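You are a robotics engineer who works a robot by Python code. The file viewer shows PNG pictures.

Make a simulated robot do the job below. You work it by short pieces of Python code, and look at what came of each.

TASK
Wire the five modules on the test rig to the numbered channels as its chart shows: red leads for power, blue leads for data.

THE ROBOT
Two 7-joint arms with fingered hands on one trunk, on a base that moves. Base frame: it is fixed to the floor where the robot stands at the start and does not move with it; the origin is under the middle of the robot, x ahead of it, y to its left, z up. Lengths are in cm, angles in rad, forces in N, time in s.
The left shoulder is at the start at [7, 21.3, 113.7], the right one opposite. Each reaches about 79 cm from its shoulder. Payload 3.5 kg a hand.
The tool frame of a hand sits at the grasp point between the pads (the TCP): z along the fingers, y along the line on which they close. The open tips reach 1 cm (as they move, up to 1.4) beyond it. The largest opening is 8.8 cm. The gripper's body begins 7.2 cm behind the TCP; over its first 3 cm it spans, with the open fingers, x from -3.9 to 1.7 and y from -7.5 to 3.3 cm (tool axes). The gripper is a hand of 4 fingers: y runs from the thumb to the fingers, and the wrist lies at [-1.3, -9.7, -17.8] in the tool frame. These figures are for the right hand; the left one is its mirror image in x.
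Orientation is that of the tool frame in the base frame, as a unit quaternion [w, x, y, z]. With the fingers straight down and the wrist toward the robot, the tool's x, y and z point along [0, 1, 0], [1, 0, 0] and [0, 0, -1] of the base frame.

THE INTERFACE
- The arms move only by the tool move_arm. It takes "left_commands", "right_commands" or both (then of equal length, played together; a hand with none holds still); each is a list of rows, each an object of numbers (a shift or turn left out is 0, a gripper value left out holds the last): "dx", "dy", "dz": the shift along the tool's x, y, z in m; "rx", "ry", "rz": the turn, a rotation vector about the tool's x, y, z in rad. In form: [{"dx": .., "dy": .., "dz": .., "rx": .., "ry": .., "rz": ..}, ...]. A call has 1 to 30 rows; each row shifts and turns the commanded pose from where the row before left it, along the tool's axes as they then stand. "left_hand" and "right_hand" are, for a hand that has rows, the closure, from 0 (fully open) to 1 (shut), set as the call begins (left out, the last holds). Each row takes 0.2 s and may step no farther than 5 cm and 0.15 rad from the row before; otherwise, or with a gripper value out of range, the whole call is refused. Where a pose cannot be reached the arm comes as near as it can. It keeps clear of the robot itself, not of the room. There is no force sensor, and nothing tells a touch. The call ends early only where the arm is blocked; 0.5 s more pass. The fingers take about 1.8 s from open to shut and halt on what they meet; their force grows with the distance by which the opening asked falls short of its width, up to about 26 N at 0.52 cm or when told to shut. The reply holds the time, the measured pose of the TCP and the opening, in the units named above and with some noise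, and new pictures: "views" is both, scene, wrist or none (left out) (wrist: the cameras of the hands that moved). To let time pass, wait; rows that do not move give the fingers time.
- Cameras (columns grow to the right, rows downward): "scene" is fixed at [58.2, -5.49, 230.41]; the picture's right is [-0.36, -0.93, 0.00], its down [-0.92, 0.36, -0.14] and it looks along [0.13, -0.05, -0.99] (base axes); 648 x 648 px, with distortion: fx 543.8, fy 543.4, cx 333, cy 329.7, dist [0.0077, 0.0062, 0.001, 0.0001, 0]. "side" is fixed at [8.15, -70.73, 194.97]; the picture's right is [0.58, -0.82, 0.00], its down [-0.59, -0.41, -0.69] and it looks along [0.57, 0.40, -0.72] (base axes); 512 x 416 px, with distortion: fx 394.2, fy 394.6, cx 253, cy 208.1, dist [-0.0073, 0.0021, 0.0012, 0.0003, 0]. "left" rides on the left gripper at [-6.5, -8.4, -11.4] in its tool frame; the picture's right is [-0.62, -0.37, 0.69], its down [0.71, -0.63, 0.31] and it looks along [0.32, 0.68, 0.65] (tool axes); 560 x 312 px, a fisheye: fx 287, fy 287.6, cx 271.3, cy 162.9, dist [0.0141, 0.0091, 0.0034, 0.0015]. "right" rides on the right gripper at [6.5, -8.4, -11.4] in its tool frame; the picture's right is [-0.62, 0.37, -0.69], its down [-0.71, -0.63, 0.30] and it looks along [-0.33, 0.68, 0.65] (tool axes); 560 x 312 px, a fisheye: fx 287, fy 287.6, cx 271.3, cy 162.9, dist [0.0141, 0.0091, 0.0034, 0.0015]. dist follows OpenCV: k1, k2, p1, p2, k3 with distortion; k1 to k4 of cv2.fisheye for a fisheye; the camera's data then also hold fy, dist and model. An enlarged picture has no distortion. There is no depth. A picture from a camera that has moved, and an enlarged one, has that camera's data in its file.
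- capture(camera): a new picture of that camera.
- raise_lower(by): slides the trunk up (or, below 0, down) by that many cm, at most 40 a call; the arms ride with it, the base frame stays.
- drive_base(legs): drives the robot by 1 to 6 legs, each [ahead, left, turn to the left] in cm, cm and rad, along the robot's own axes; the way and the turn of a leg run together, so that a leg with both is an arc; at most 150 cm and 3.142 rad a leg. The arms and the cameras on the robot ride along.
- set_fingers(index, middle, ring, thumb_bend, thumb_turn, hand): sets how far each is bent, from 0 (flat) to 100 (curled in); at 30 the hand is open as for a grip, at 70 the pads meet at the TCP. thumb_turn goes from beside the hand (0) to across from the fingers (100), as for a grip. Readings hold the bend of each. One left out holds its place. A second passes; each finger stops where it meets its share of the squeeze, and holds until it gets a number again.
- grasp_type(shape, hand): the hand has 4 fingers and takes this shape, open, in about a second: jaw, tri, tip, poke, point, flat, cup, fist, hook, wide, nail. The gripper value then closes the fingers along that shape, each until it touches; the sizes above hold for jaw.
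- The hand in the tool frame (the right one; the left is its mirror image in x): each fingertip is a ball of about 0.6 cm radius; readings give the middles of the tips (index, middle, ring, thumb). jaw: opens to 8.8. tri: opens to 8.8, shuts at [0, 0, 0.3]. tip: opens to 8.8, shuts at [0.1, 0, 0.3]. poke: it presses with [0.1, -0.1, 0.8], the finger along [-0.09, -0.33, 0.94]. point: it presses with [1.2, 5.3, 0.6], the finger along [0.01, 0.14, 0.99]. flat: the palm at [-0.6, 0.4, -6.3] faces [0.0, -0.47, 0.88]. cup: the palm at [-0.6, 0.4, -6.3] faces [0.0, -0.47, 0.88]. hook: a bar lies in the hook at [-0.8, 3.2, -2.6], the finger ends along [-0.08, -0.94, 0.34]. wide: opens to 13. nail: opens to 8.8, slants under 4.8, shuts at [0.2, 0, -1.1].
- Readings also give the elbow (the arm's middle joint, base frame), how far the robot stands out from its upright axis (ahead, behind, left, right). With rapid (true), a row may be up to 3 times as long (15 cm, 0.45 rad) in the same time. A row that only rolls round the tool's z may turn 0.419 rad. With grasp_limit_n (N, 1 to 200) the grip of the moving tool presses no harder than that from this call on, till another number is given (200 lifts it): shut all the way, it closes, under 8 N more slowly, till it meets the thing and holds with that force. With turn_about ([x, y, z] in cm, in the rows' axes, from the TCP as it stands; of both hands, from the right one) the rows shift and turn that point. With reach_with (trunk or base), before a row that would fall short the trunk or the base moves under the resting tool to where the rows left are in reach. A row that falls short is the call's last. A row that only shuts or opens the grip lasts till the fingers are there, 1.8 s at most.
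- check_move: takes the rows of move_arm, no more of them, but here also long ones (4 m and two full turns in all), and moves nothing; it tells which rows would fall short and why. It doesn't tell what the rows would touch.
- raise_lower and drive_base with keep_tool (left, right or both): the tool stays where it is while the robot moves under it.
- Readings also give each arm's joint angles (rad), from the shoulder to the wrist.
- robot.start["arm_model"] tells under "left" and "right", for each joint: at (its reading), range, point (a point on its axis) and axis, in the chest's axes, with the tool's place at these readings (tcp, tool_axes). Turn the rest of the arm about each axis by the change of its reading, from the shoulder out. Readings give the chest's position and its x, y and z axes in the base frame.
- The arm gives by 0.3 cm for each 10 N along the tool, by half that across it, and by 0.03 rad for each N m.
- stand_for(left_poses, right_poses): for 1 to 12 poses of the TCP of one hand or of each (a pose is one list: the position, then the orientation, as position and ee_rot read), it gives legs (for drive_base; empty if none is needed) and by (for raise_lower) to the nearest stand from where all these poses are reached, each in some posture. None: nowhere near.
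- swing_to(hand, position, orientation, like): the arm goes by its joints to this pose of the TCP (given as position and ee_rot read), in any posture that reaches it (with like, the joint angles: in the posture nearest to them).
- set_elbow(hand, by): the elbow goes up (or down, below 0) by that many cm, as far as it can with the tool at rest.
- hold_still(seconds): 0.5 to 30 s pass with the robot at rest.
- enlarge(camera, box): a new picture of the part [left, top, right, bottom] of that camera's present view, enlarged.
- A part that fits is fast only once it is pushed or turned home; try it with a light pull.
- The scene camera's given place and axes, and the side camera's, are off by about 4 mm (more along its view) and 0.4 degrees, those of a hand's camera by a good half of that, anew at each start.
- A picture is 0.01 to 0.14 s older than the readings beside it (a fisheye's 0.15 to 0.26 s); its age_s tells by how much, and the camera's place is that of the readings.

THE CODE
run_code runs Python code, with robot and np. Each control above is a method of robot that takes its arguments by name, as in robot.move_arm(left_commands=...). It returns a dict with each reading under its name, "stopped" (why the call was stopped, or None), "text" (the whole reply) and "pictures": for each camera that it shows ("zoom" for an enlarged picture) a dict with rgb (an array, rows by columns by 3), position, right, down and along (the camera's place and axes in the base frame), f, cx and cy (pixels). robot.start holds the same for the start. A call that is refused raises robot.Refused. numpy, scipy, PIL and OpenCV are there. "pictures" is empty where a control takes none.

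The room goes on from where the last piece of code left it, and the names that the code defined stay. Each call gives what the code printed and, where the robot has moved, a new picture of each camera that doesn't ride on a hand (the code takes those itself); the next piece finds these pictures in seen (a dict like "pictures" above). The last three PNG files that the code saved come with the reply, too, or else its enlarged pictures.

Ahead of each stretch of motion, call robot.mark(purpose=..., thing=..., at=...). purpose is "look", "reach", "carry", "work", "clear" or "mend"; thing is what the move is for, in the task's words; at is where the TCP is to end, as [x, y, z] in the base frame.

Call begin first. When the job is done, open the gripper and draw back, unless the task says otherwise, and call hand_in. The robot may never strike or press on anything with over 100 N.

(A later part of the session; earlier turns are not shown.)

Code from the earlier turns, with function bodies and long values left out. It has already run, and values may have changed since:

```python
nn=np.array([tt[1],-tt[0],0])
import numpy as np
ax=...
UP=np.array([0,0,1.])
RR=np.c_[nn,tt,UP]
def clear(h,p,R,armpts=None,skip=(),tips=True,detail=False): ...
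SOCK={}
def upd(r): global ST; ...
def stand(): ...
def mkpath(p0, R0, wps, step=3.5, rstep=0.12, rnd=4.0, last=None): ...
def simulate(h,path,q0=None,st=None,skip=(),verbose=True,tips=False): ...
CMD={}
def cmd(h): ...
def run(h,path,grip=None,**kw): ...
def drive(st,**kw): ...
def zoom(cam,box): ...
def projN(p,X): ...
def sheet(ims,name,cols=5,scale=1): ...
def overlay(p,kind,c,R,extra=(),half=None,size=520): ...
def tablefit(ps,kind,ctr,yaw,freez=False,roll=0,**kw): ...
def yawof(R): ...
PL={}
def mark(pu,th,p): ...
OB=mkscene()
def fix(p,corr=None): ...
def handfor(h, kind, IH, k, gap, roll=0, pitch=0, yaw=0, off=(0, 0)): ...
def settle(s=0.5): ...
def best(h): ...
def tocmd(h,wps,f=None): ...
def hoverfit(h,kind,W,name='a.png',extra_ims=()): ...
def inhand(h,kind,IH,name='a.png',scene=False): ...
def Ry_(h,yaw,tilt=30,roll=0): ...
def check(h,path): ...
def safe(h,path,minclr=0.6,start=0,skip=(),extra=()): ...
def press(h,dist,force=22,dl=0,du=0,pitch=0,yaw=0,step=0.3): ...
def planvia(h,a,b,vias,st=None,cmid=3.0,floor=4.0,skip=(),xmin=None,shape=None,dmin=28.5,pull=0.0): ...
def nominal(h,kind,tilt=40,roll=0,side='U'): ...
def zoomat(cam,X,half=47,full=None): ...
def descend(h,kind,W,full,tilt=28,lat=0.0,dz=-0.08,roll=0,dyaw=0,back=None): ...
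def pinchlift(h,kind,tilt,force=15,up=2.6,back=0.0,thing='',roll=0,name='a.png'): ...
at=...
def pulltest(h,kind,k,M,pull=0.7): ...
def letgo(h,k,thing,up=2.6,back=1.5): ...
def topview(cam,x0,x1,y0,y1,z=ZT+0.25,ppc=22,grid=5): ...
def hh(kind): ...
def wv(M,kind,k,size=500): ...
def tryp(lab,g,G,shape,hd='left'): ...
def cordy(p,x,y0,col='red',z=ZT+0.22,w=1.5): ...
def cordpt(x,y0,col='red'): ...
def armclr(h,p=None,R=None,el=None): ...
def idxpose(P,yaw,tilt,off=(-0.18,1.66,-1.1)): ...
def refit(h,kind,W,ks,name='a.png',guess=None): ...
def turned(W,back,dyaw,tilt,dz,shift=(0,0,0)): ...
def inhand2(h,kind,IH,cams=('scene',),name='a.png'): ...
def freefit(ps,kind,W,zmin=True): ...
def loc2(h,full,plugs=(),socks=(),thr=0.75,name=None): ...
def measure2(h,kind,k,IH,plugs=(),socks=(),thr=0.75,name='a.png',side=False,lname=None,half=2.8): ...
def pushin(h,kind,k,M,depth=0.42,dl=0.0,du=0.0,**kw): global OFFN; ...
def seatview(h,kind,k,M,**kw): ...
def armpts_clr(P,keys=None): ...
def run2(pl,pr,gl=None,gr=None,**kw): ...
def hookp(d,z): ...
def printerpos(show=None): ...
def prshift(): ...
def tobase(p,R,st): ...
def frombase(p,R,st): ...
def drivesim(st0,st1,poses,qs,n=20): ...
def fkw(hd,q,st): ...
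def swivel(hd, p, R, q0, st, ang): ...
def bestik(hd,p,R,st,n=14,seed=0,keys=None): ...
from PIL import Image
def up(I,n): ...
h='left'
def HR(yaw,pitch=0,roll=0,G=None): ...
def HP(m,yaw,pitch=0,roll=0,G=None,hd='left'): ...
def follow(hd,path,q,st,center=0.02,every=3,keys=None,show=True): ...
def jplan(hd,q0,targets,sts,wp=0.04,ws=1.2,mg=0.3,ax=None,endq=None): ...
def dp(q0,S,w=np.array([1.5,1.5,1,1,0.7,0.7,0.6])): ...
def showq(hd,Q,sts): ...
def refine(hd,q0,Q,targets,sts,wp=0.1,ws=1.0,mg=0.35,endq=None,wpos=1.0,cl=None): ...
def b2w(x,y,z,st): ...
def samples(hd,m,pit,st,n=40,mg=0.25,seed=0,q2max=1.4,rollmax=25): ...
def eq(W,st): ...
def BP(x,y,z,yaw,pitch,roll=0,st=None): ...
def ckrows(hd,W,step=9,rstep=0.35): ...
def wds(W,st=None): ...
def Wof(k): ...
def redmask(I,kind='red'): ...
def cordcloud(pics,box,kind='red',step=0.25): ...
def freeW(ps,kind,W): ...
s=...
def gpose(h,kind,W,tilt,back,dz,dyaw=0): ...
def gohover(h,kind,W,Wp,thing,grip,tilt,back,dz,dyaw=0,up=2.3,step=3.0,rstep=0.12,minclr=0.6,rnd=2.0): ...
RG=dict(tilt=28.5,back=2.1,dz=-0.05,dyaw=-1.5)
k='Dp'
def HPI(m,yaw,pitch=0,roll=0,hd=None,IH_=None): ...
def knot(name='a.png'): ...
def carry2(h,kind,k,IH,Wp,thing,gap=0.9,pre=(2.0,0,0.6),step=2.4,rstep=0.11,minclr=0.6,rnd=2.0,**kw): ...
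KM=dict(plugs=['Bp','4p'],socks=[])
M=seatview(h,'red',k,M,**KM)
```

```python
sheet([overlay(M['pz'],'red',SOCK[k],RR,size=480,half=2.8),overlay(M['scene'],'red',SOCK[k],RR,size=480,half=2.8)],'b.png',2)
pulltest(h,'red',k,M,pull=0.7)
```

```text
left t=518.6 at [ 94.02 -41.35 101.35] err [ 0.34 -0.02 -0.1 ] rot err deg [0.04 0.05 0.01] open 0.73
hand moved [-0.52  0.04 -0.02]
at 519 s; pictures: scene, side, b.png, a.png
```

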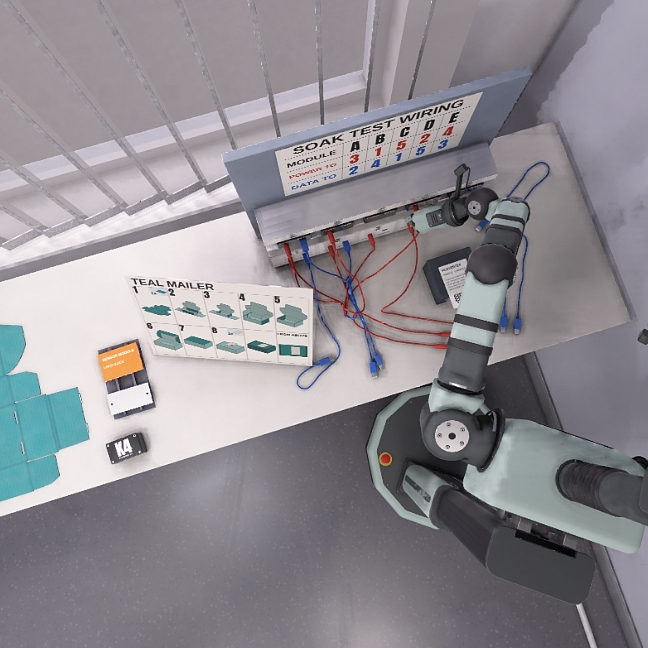

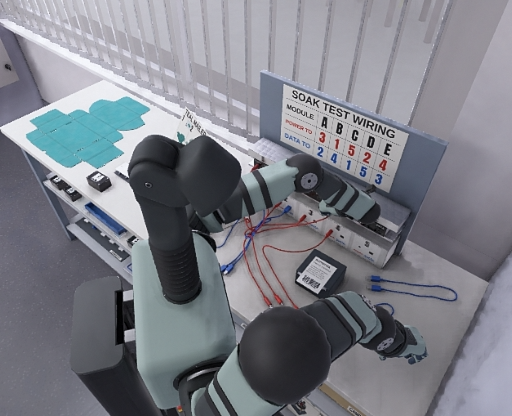

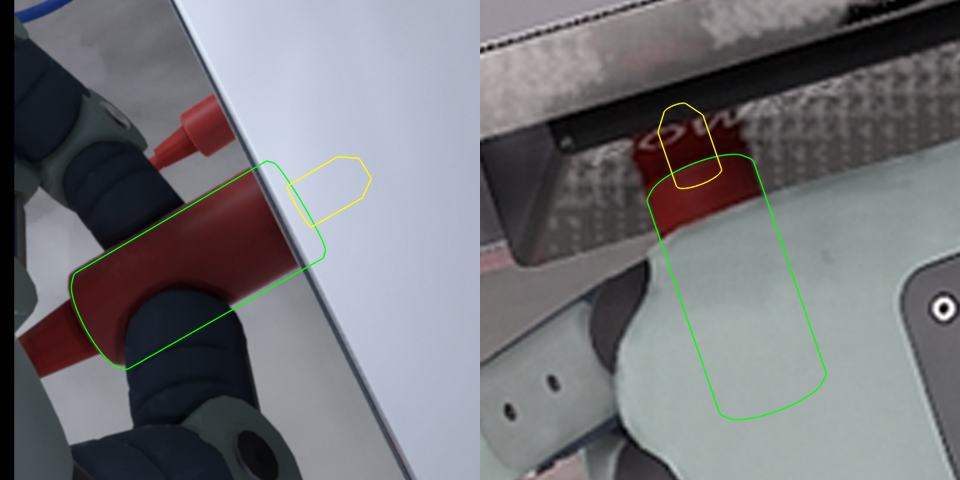

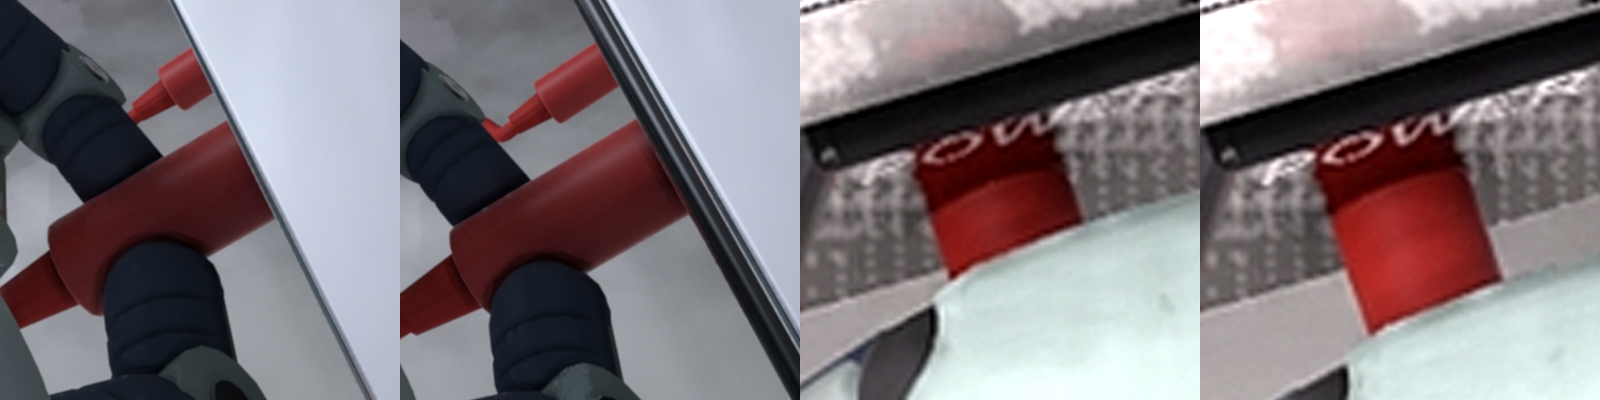

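```python
letgo(h,k,'red lead in module D',up=2.8,back=1.8)
Image.fromarray(topview('scene',52,103,-62,2,ppc=18)).save('b.png'); knot()
```

```text
open 1.85 tips [-0.21, 1.47, -1.0] [-0.25, -1.72, -1.19] None
left t=522.1 at [ 91.98 -41.05 104.32] err [0.09 0.14 0.07] rot err deg [-0.11 -0.06  0.22] open 1.85
at 523 s; pictures: scene, side, b.png, a.png
```

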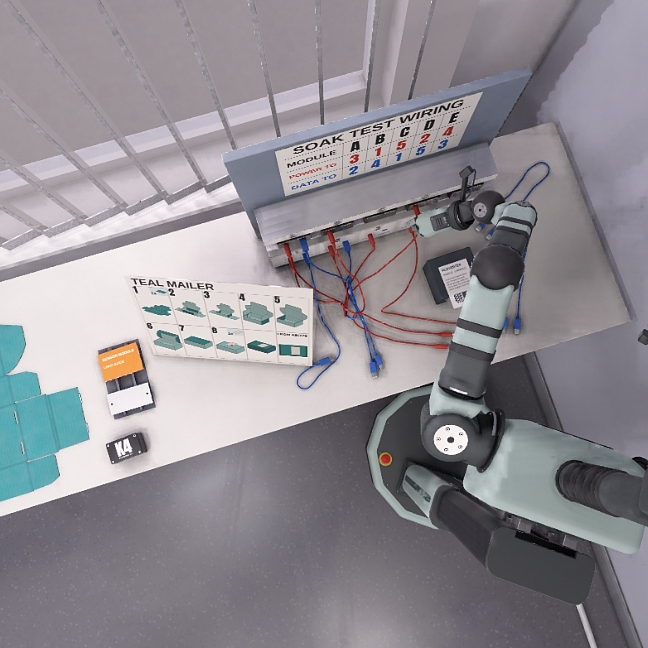

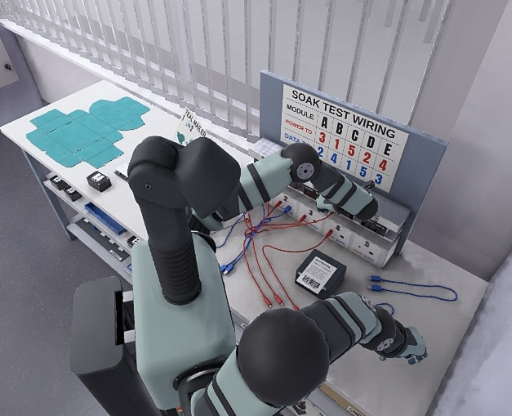

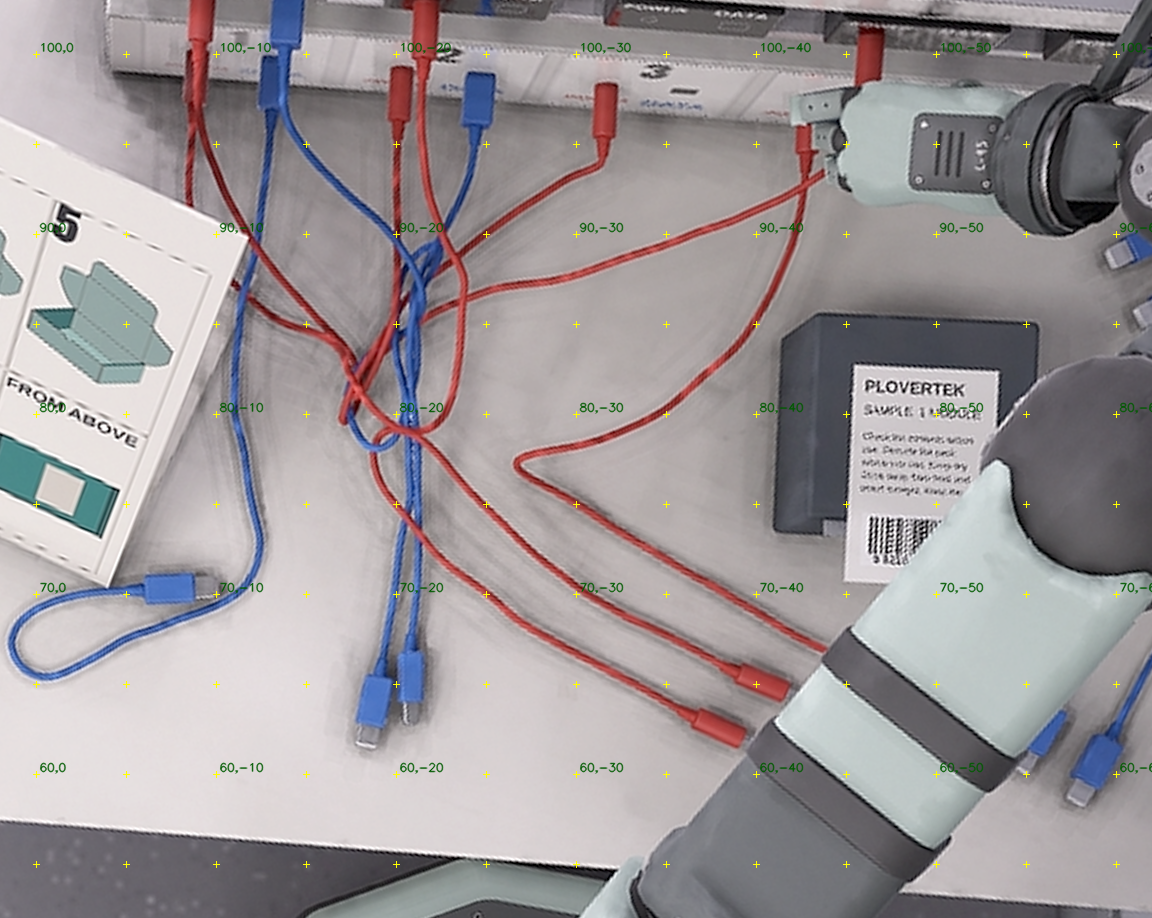

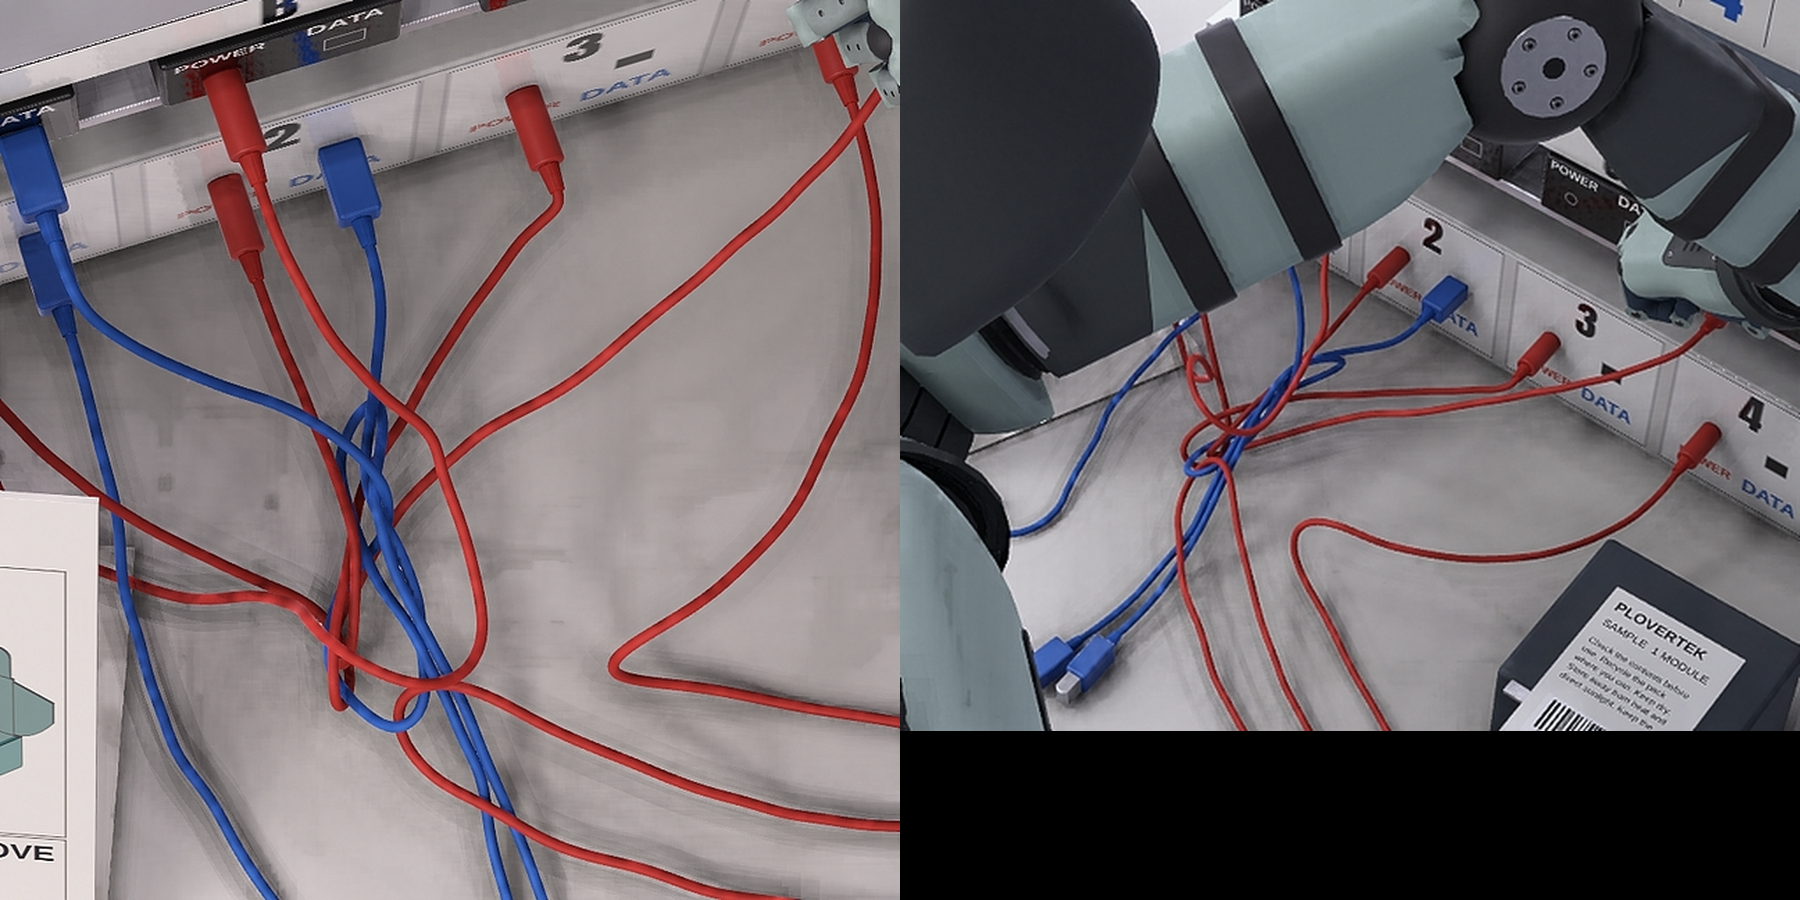

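```python
c=PL['r3b'][0]-PL['r3b'][1][:,0]*1.4; W=tablefit([zoomat('scene',c,54),zoomat('side',c,43)],'red',c,yawof(PL['r3b'][1])); PL['r3b']=W
g,G=gpose(h,'red',W,**RG); hov=(g+UP*2.3,G); print(wds([hov,(g,G)]))
a=best(h)
for vs in ([(np.array([78,-44,100.]),Ry_(h,-10,28)),(np.array([66,-42,92.]),Ry_(h,-65,28))],[(np.array([84,-38,102.]),Ry_(h,-50,28)),(np.array([72,-35,94.]),Ry_(h,-110,28))]):
    V=planvia(h,a,hov,vs,cmid=3.0,floor=4.5,dmin=28.0); path=mkpath(*cmd(h),tocmd(h,V+[hov]),step=3.0,rstep=0.12,rnd=3)
    print([round(np.degrees(yawof(R@nominal(h,'red',28)[1]))) for p,R in V],wds(path)); simulate(h,path); print(check(h,path+tocmd(h,[(g,G)])))
```

```text
fit n [74, 64] med|r| 0.016 inl 1.00
red centre [ 62.53 -37.82  86.78] yaw -114.7 pitch -0.0
[27.0, 29.0]
plan: len 77 min clr-need -0.0 wrist dist 27.3..44.5
[array([ 75.83, -37.61,  99.75]), array([ 65.  , -38.13,  88.94])]
[-5, -74] [45.0, 42.0, 40.0, 37.0, 35.0, 32.0, 31.0, 29.0, 29.0, 28.0, 28.0, 28.0, 29.0, 30.0, 31.0, 32.0, 32.0, 31.0, 30.0, 29.0, 28.0, 28.0, 28.0, 27.0, 27.0]
left 25 rows; worst clr (2.25, 'table', 16) min margin 0.05 max err 9.53 q [ 1.41 -0.02 -0.03  2.36  1.    1.85  1.53] elbow [ 68.25 -42.71 120.18]
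left hand would fall short: row 10, 11, 12, 13, 14, 15, 16, 22 (row 10: joint 5, 7 at its end (1 is at the shoulder); short by 0.8 cm and 0.052 rad; another posture of the arm reaches the last pose; with reach_with the robot looks for a place from which the rows are in reach)
plan: len 64 min clr-need -0.0 wrist dist 27.3..44.6
[array([ 86.71, -39.37,  99.39]), array([ 72.76, -36.62,  91.02])]
[-52, -109] [46.0, 44.0, 42.0, 40.0, 38.0, 36.0, 35.0, 33.0, 32.0, 31.0, 30.0, 29.0, 29.0, 29.0, 29.0, 30.0, 30.0, 29.0, 28.0, 28.0, 27.0]
left 21 rows; worst clr (2.38, 'plugDp', 0) min margin 0.15 max err 0.00 q [ 1.    1.25  0.6   2.36 -0.98  0.62 -1.62] elbow [ 70.55  -7.95 119.87]
every row is in reach
at 523 s; pictures: scene, side, 1896_zoom.png, 1898_zoom.png
```

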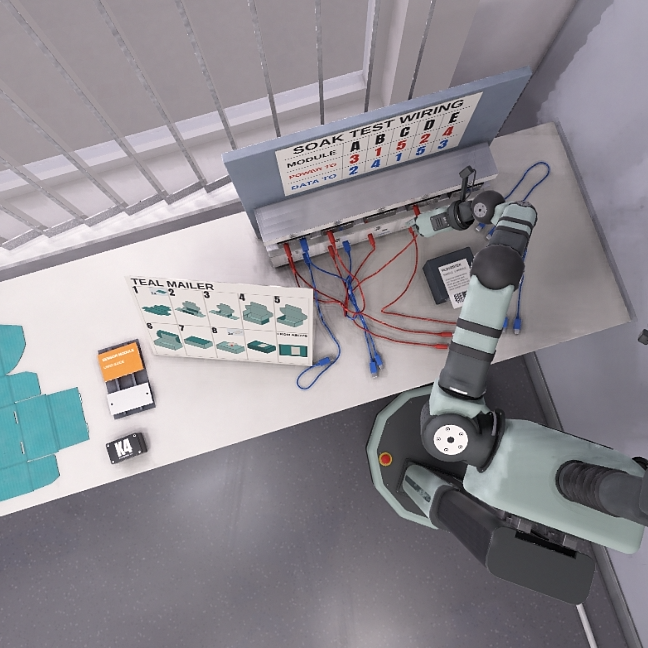

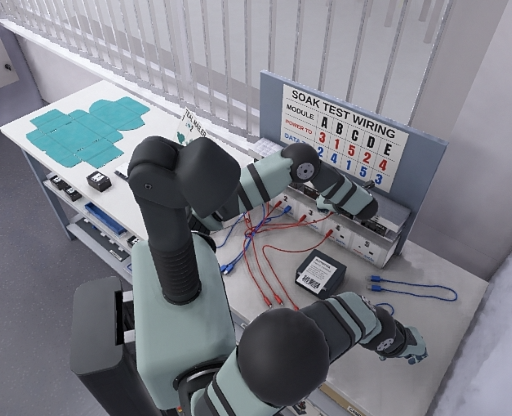

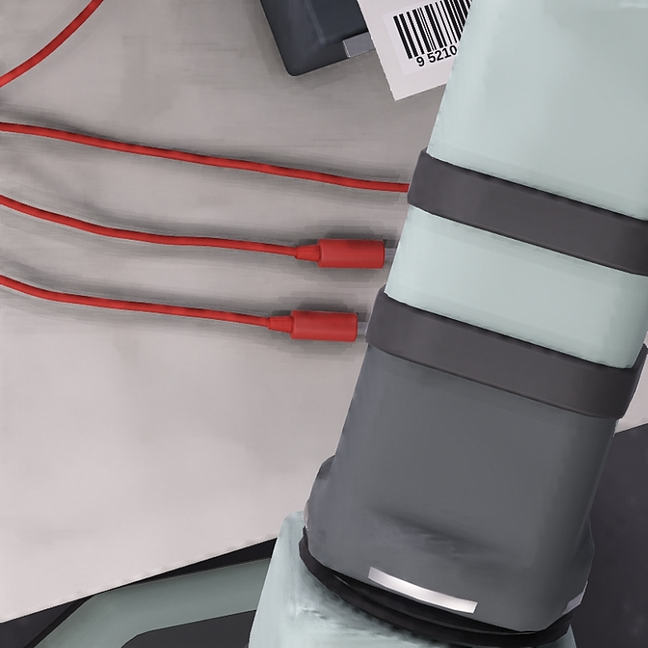

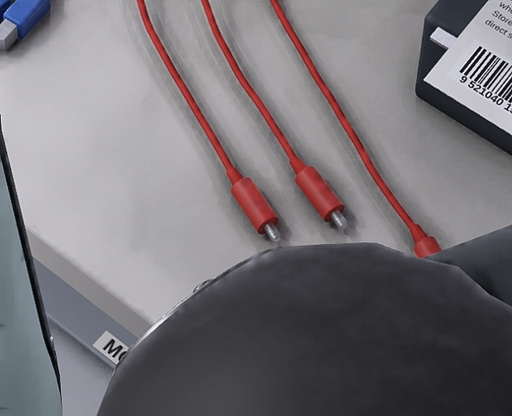

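```python
def cordobs(name,pts,r=0.25):
    for kk in [x for x in OB if x.startswith('cord'+name)]: OB.pop(kk)
    pts=np.array(pts,float)
    for i,(a,b) in enumerate(zip(pts[:-1],pts[1:])):
        x=b-a; L=np.linalg.norm(x); x/=L; y=np.cross(UP,x); y/=np.linalg.norm(y)+1e-9; OB['cord%s_%d'%(name,i)]=('b',(a+b)/2,np.c_[x,y,np.cross(x,y)],np.array([L/2,r,r]))
z1=zoom('scene',[320,215,440,335]); z2=zoom('side',[235,170,345,270])
X=cordcloud([z1,z2],[(76,93),(-43,-20),(86.5,104)],step=0.25); print(len(X))
import matplotlib; matplotlib.use('Agg'); import matplotlib.pyplot as plt
fig,ax=plt.subplots(1,2,figsize=(16,7)); s=ax[0].scatter(-X[:,1],X[:,0],c=X[:,2],s=6,cmap='jet'); plt.colorbar(s); ax[0].grid(); ax[1].scatter(-X[:,1],X[:,2],c=X[:,0],s=6,cmap='jet'); ax[1].grid(); plt.tight_layout(); plt.savefig('a.png',dpi=90); plt.close()
```

```text
1360
Traceback (most recent call last):
  File "code243", line 9, in <module>
    import matplotlib; matplotlib.use('Agg'); import matplotlib.pyplot as plt
    ^^^^^^^^^^^^^^^^^
ModuleNotFoundError: No module named 'matplotlib'
at 523 s; pictures: 1907_zoom.png, 1908_zoom.png
```

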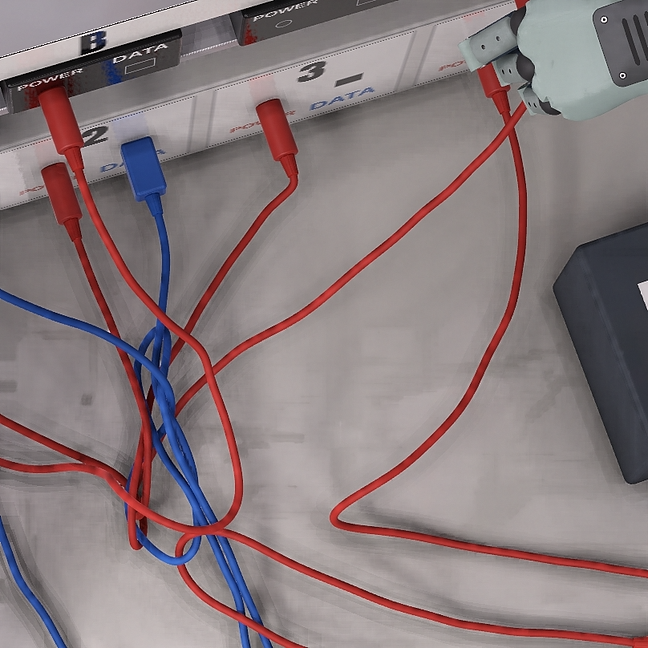

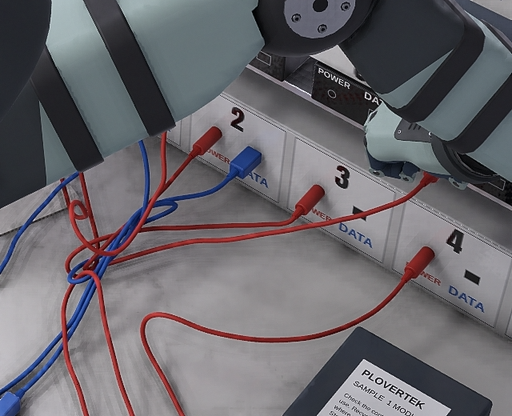

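```python
def trace(pa,A_,pb,B_,zr=(86.3,106)):
    B_=np.array(B_,float); Bd=np.vstack([a+(b-a)*np.linspace(0,1,30)[:,None] for a,b in zip(B_[:-1],B_[1:])]); out=[]
    for uv in A_:
        P=np.array([at(pa,uv,z) for z in np.arange(*zr,0.1)]); U=projN(fix(pb),P); d=np.linalg.norm(U[:,None]-Bd[None],axis=2).min(1); out.append(P[d.argmin()]); 
    return np.array(out)
R2c=trace(z1,[(520,112),(490,148),(430,203),(370,258),(300,314),(235,352),(185,400)],z2,[(430,180),(405,197),(375,212),(320,228),(270,239),(220,243),(170,249),(105,266)])
R5c=trace(z1,[(510,120),(522,200),(512,300),(470,400),(400,470),(337,518),(420,543)],z2,[(405,278),(385,298),(350,325),(300,340),(240,339),(190,325),(155,316),(143,330),(155,370),(180,412)])
print(np.round(R2c,1)); print(np.round(R5c,1))
cordobs('R2',np.vstack([SOCK['Dp']-nn*3.9,R2c])); cordobs('R5',R5c[:6])
cordobs('R4',[SOCK['Bp']-nn*3.9,(89,-20.5,100.5),(85.5,-22,97),(80,-21.5,94),(77.5,-19,93.5),(80,-16,94)])
```

```text
[[ 89.5 -39.6 101. ]
 [ 88.8 -38.   99.6]
 [ 88.  -35.   97.1]
 [ 87.1 -31.8  94.7]
 [ 86.2 -28.1  92.5]
 [ 86.2 -24.8  89.9]
 [ 85.2 -21.9  88. ]]
[[ 91.7 -41.5  91.3]
 [ 87.9 -40.6  90.8]
 [ 83.5 -38.3  90.5]
 [ 79.5 -34.3  91.3]
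 [ 77.5 -29.7  92.1]
 [ 76.7 -26.4  89.6]
 [ 74.4 -30.   87.5]]
at 523 s; pictures: none, as the robot has not moved
```

```python
a=best(h)
Wp=[(np.array([88.5,-44,104.]),Ry_(h,-25,24)),(np.array([81,-45,99.5]),Ry_(h,-80,26)),(np.array([73,-42,96.5]),Ry_(h,-118,28)),(np.array([66,-39,92.]),Ry_(h,-122,29))]
V=planvia(h,a,hov,Wp,cmid=2.5,floor=4.5,dmin=27.0,pull=0.1); path=mkpath(*cmd(h),tocmd(h,V+[hov]),step=3.0,rstep=0.12,rnd=3)
print([round(np.degrees(yawof(R@nominal(h,'red',28)[1]))) for p,R in V],wds(path)); simulate(h,path); print(check(h,path+tocmd(h,[(g,G)])))
```

```text
plan: len 67 min clr-need -0.1 wrist dist 26.9..45.9
[array([ 88.66, -42.49, 103.61]), array([ 81.26, -43.95, 100.17]), array([ 72.23, -41.67,  97.62]), array([ 66.05, -38.31,  92.29])]
[-26, -81, -120, -121] [46.0, 44.0, 42.0, 40.0, 38.0, 36.0, 35.0, 33.0, 32.0, 31.0, 30.0, 30.0, 29.0, 28.0, 28.0, 27.0, 27.0, 27.0, 27.0, 27.0, 27.0, 27.0, 27.0, 27.0]
left 24 rows; worst clr (2.36, 'label', 19) min margin 0.13 max err 0.00 q [ 1.    1.25  0.59  2.36 -0.98  0.62 -1.62] elbow [ 70.59  -8.   119.88]
every row is in reach
at 523 s; pictures: scene, side
```

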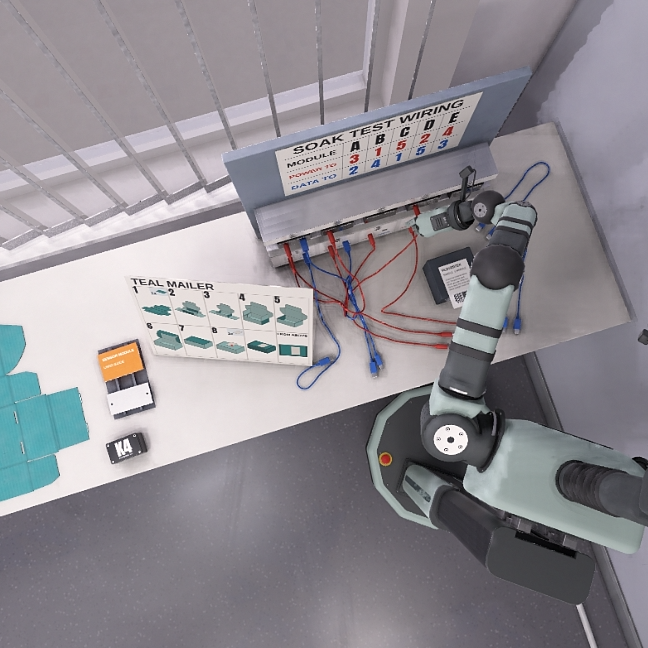

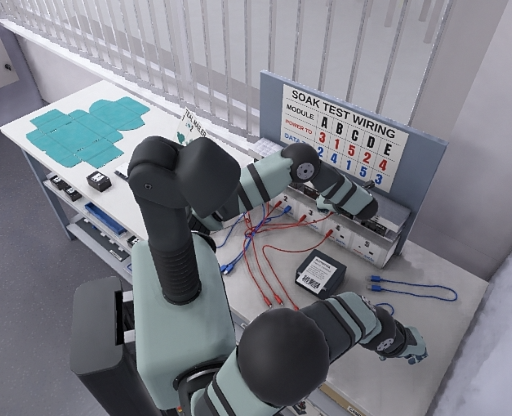

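```python
mark('reach','red lead for channel 5 and module C',g); run(h,path,grip=0.78); settle(); print(ST['left_joint angles'],ST['left_elbow'])
W,full=hoverfit(h,'red',W,extra_ims=[zoomat('side',W[0],43)['rgb']])
```

```text
left t=527.8 at [ 62.76 -37.54  87.72] err [ 0.28  0.18 -0.06] rot err deg [-0.18 -0.1  -0.27] open 1.94
[1.199, 1.122, 0.307, 2.354, -1.136, 0.63, -1.59] [72.58, -11.0, 120.11]
fit n [57] med|r| 0.002 inl 1.00
camera shift [-0.09 -0.1  -0.07] prior [-0.05  0.08 -0.02] dyaw 0.4 tips in plug frame [array([-1.92,  1.66,  1.89]), array([-1.97, -1.53,  2.06])]
at 528 s; pictures: scene, side, a.png
```

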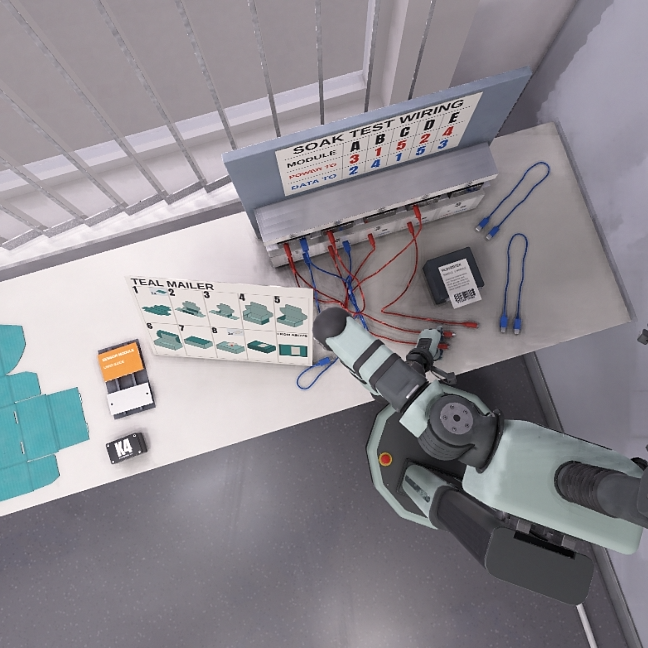

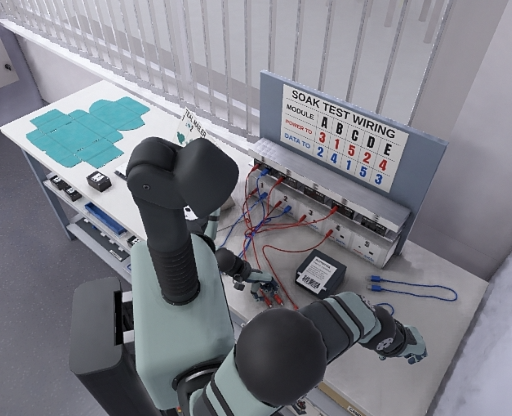

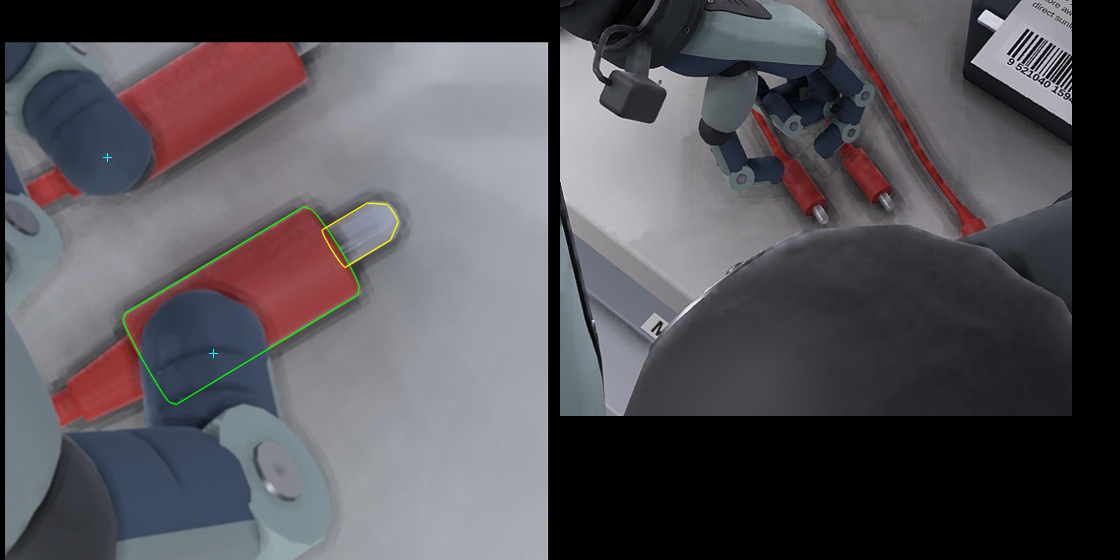

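```python
descend(h,'red',W,full,tilt=30,dz=-0.05,dyaw=-1.5,back=2.25,lat=-0.2)
IH=pinchlift(h,'red',30,force=16,up=2.6,thing='red lead to channel 5')
```

```text
clr {'table': 0.3}
left t=530.3 at [ 62.34 -37.16  85.77] err [0.1  0.15 0.01] rot err deg [-0.13  0.06  0.07] open 1.94
open 1.05 tips [-0.19, 0.93, -1.03] [-0.21, -1.29, -1.23] None
left t=533.0 at [ 62.34 -37.14  88.41] err [0.1  0.17 0.05] rot err deg [-0.13  0.06  0.07] open 0.76
fit n [60] med|r| 0.002 inl 0.98
in hand: pinch at [-2.06  0.04 -0.07] tilt 28.8 yaw -4.9 roll 0.0 bias -0.007
at 533 s; pictures: scene, side, a.png
```

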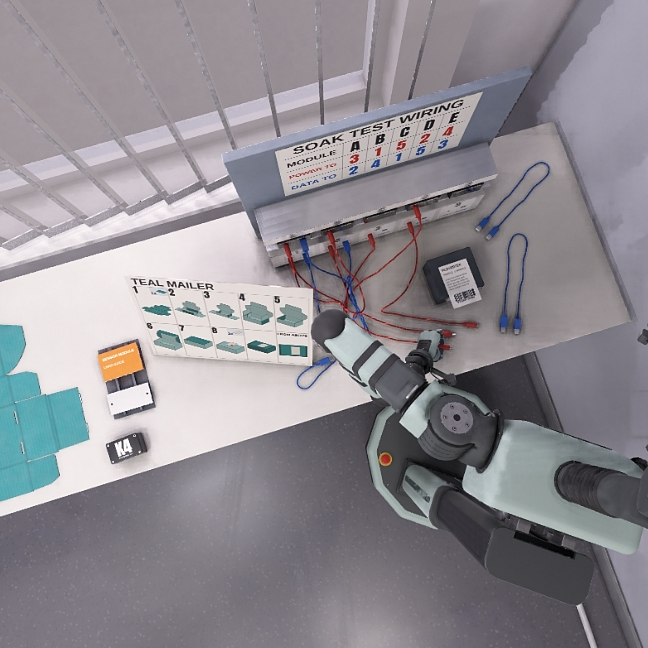

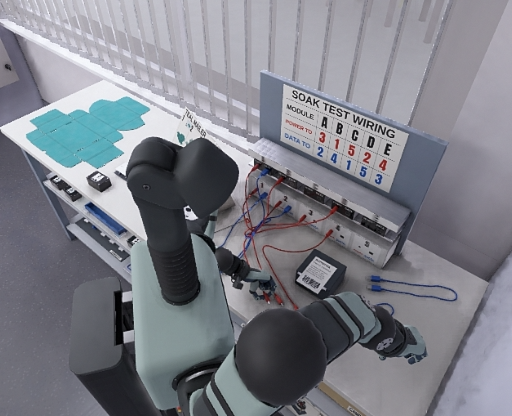

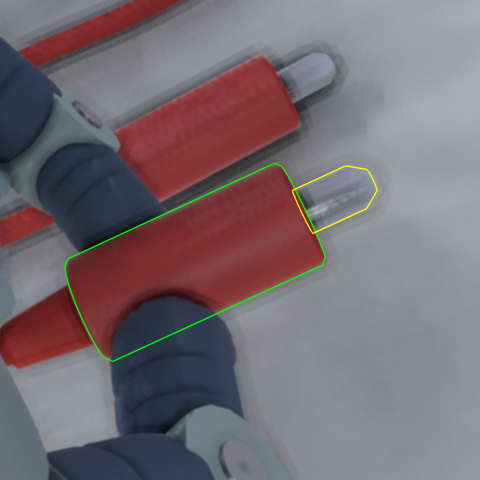

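```python
k='5p'; s_=handfor(h,'red',IH,k,-1.4,pitch=-2,yaw=-2); st=stand()
print(clear(h,*s_,detail=True))
for st_ in [st,st[:3]+(120,),st[:3]+(113.6,),(28.5,-39,-0.72,127.8),(28.5,-40,-0.65,127.8),(29,-38,-0.8,127.8)]:
    b=[x for x in bestik(h,*s_,st_,n=12) if x[1][6]>0.8]; print(st_,b[0] if b else None,wds([s_],st_))
```

```text
{'table': 4.2, 'rig': 0.9, 'printer': 3.1, 'label': 5.5, 'rigtop': 0.4, 'mod4': 1.7}
(27.44, -35.41, -0.706, 127.57) (0.17, array([ 1.23, -0.24, -0.6 ,  0.31,  0.68, -1.18,  2.17]), array([ 64., -45., 116.]), (5.1, 'mod4')) [58.0]
(27.44, -35.41, -0.706, 120) (0.15, array([ 1.35, -0.25, -0.41,  0.27,  1.18, -1.14,  1.64]), array([ 64., -46., 111.]), (5.1, 'mod4')) [55.0]
(27.44, -35.41, -0.706, 113.6) (0.13, array([ 1.59, -0.26, -0.15,  0.48,  1.34, -0.94,  1.48]), array([ 64., -48., 111.]), (5.1, 'mod4')) [54.0]
(28.5, -39, -0.72, 127.8) (0.22, array([ 1.3 , -0.17,  0.01,  0.37,  1.25, -0.68,  1.65]), array([ 65., -49., 117.]), (5.1, 'mod4')) [55.0]
(28.5, -40, -0.65, 127.8) (0.16, array([ 1.26, -0.25, -0.21,  0.34,  1.14, -0.85,  1.73]), array([ 64., -49., 116.]), (5.1, 'mod4')) [55.0]
(29, -38, -0.8, 127.8) (0.3, array([ 1.51, -0.1 , -0.01,  0.84,  1.03, -0.62,  1.97]), array([ 67., -51., 123.]), (5.1, 'mod4')) [53.0]
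at 533 s; pictures: none, as the robot has not moved
```

```python
Wp=[HPI((67,-37.5,93.5),-122,3),HPI((73,-37,97),-115,6),HPI((81,-37.5,98.5),-88,10)]
path=mkpath(*cmd(h),tocmd(h,Wp),step=2.2,rstep=0.1,rnd=3); print(wds(path)); safe(h,path,minclr=1.5)
mark('carry','red lead to channel 5',path[-1][0]); run(h,path); settle()
IH1,I=inhand(h,'red',IH,name=None); knot()
stE=(29,-38,-0.8,127.6); drivesim(stand(),stE,{'left':best('left'),'right':best('right')},{hd:np.array(ST[hd+'_joint angles']) for hd in('left','right')}); print(frombase(*tobase(*best(h),stand()),stE)[0])
```

```text
[27.0, 26.0, 26.0, 26.0, 27.0, 27.0, 27.0, 28.0, 28.0, 28.0, 29.0, 29.0]
left 12 rows; worst clr (2.93, 'printer', 3) min margin 0.09 max err 0.00 q [ 1.75  1.62  0.7   2.32 -0.    0.82 -0.59] elbow [ 66.58  -1.82 125.47]
every row is in reach
left t=536.3 at [ 81.04 -38.03  97.55] err [0.2  0.06 0.  ] rot err deg [ 0.18 -0.2   0.1 ] open 0.76
fit n [55] med|r| 0.003 inl 1.00
in hand: pinch at [-2.07  0.02 -0.08] tilt 26.9 yaw -2.9 roll 0.2 bias -0.009
[(3.1, 'cordR2_2', 'left', 0.25), (3.1, 'cordR2_1', 'left', 0.3), (3.1, 'cordR2_1', 'left', 0.35), (3.2, 'cordR2_2', 'left', 0.15)]
[ 82.16 -45.65  97.31]
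at 537 s; pictures: scene, side, a.png
```

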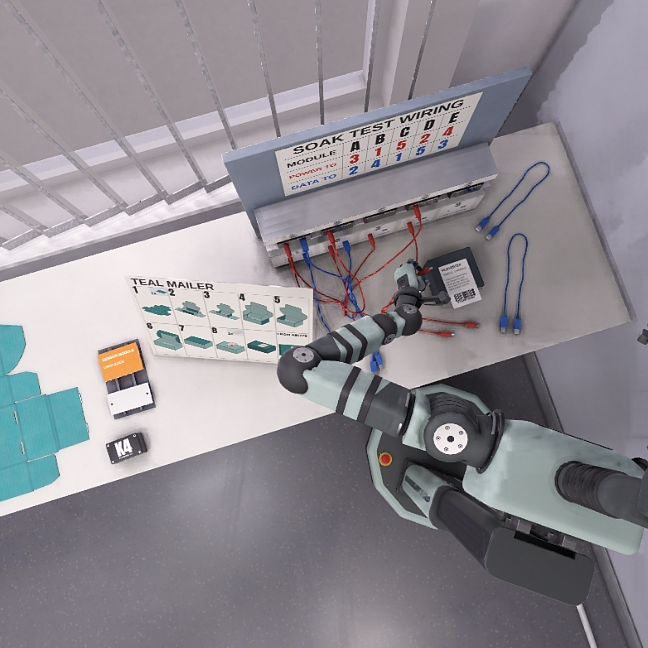

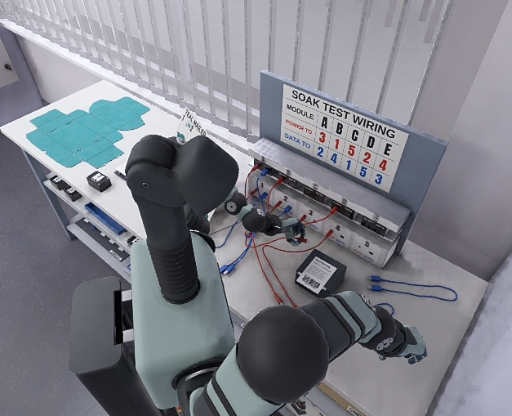

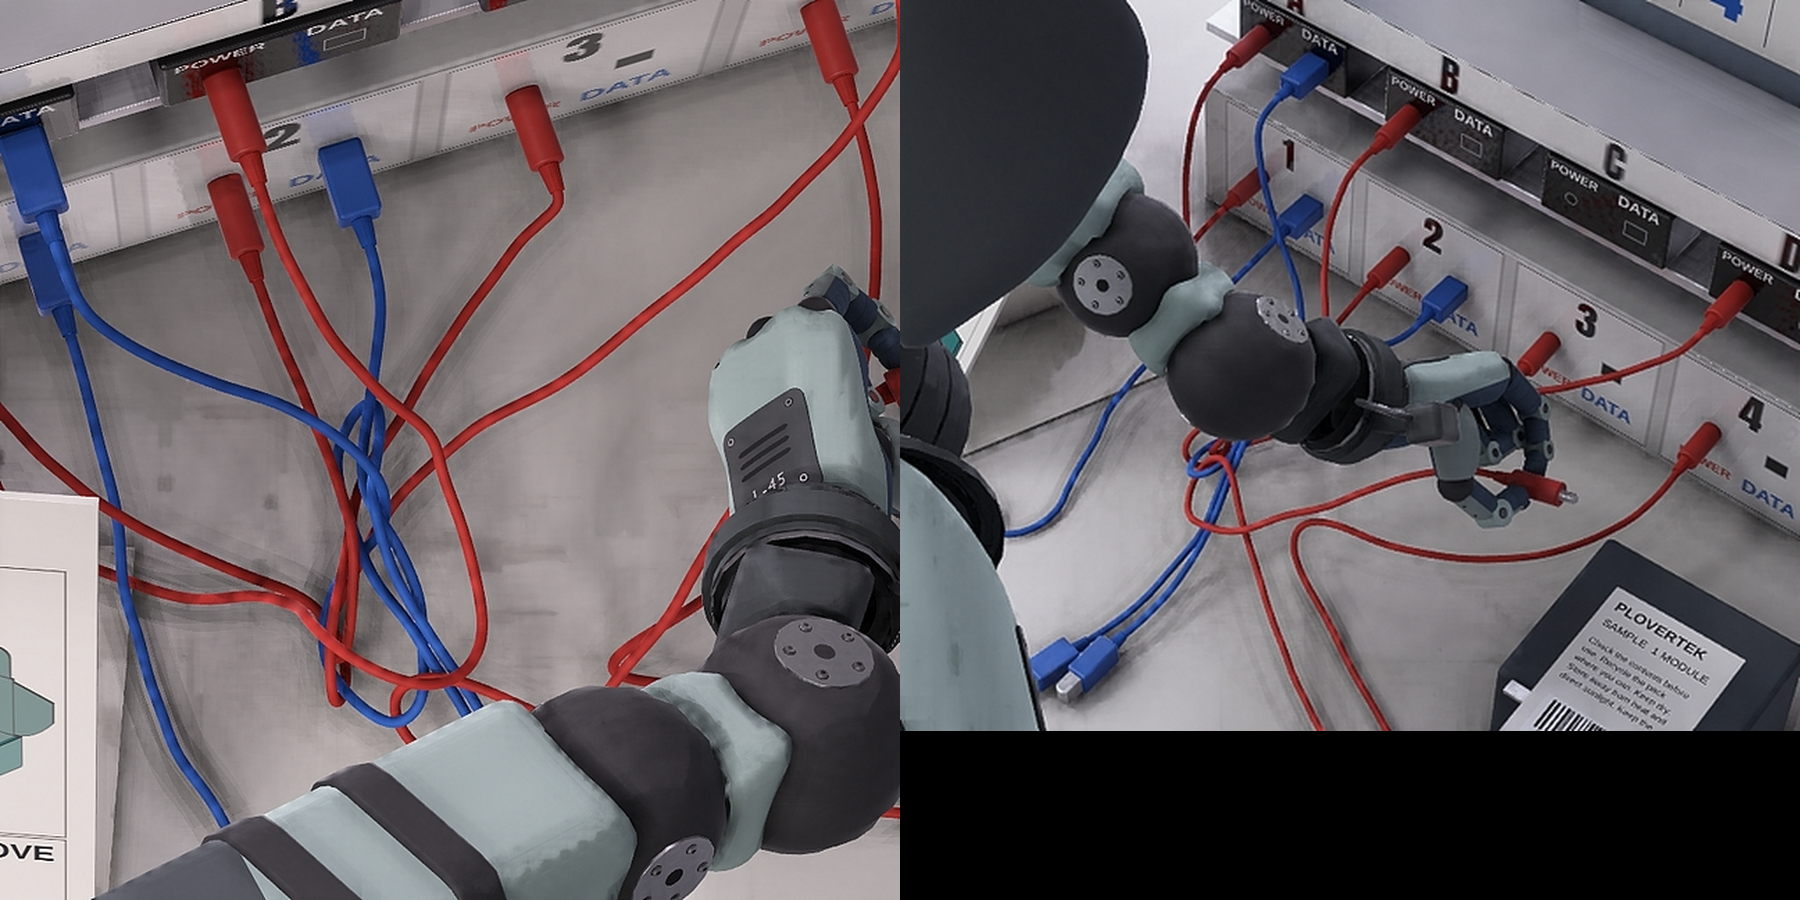

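```python
IH=IH1
mark('carry','red lead to channel 5',[82.2,-45.7,97.4]); drive(stE); CMD.pop('left',None); CMD.pop('right',None)
Wp=[HPI((85,-49.5,98),-76,12),HPI((88,-54,97.5),-62,12)]
path=mkpath(*cmd(h),tocmd(h,Wp),step=1.6,rstep=0.1,rnd=3); safe(h,path,minclr=1.5)
mark('carry','red lead to channel 5',path[-1][0]); run(h,path); settle()
IH1,I=inhand(h,'red',IH,name=None); knot(); Image.fromarray(topview('scene',52,103,-62,2,ppc=16)).save('b.png')
```

```text
stand [ 28.99 -37.98  -0.8  127.79] wanted [ 29.  -38.   -0.8 127.6] None
left 9 rows; worst clr (3.92, 'printer', 5) min margin 0.22 max err 0.00 q [1.94 0.36 0.4  1.93 0.97 0.75 1.55] elbow [ 74.85 -41.06 135.51]
every row is in reach
left t=541.3 at [ 88.01 -54.31  96.53] err [-0.26  0.34  0.01] rot err deg [-0.17  0.    0.15] open 0.77
fit n [59] med|r| 0.003 inl 1.00
in hand: pinch at [-2.06  0.05 -0.09] tilt 30.1 yaw -3.2 roll 0.0 bias -0.011
at 542 s; pictures: scene, side, a.png, b.png
```

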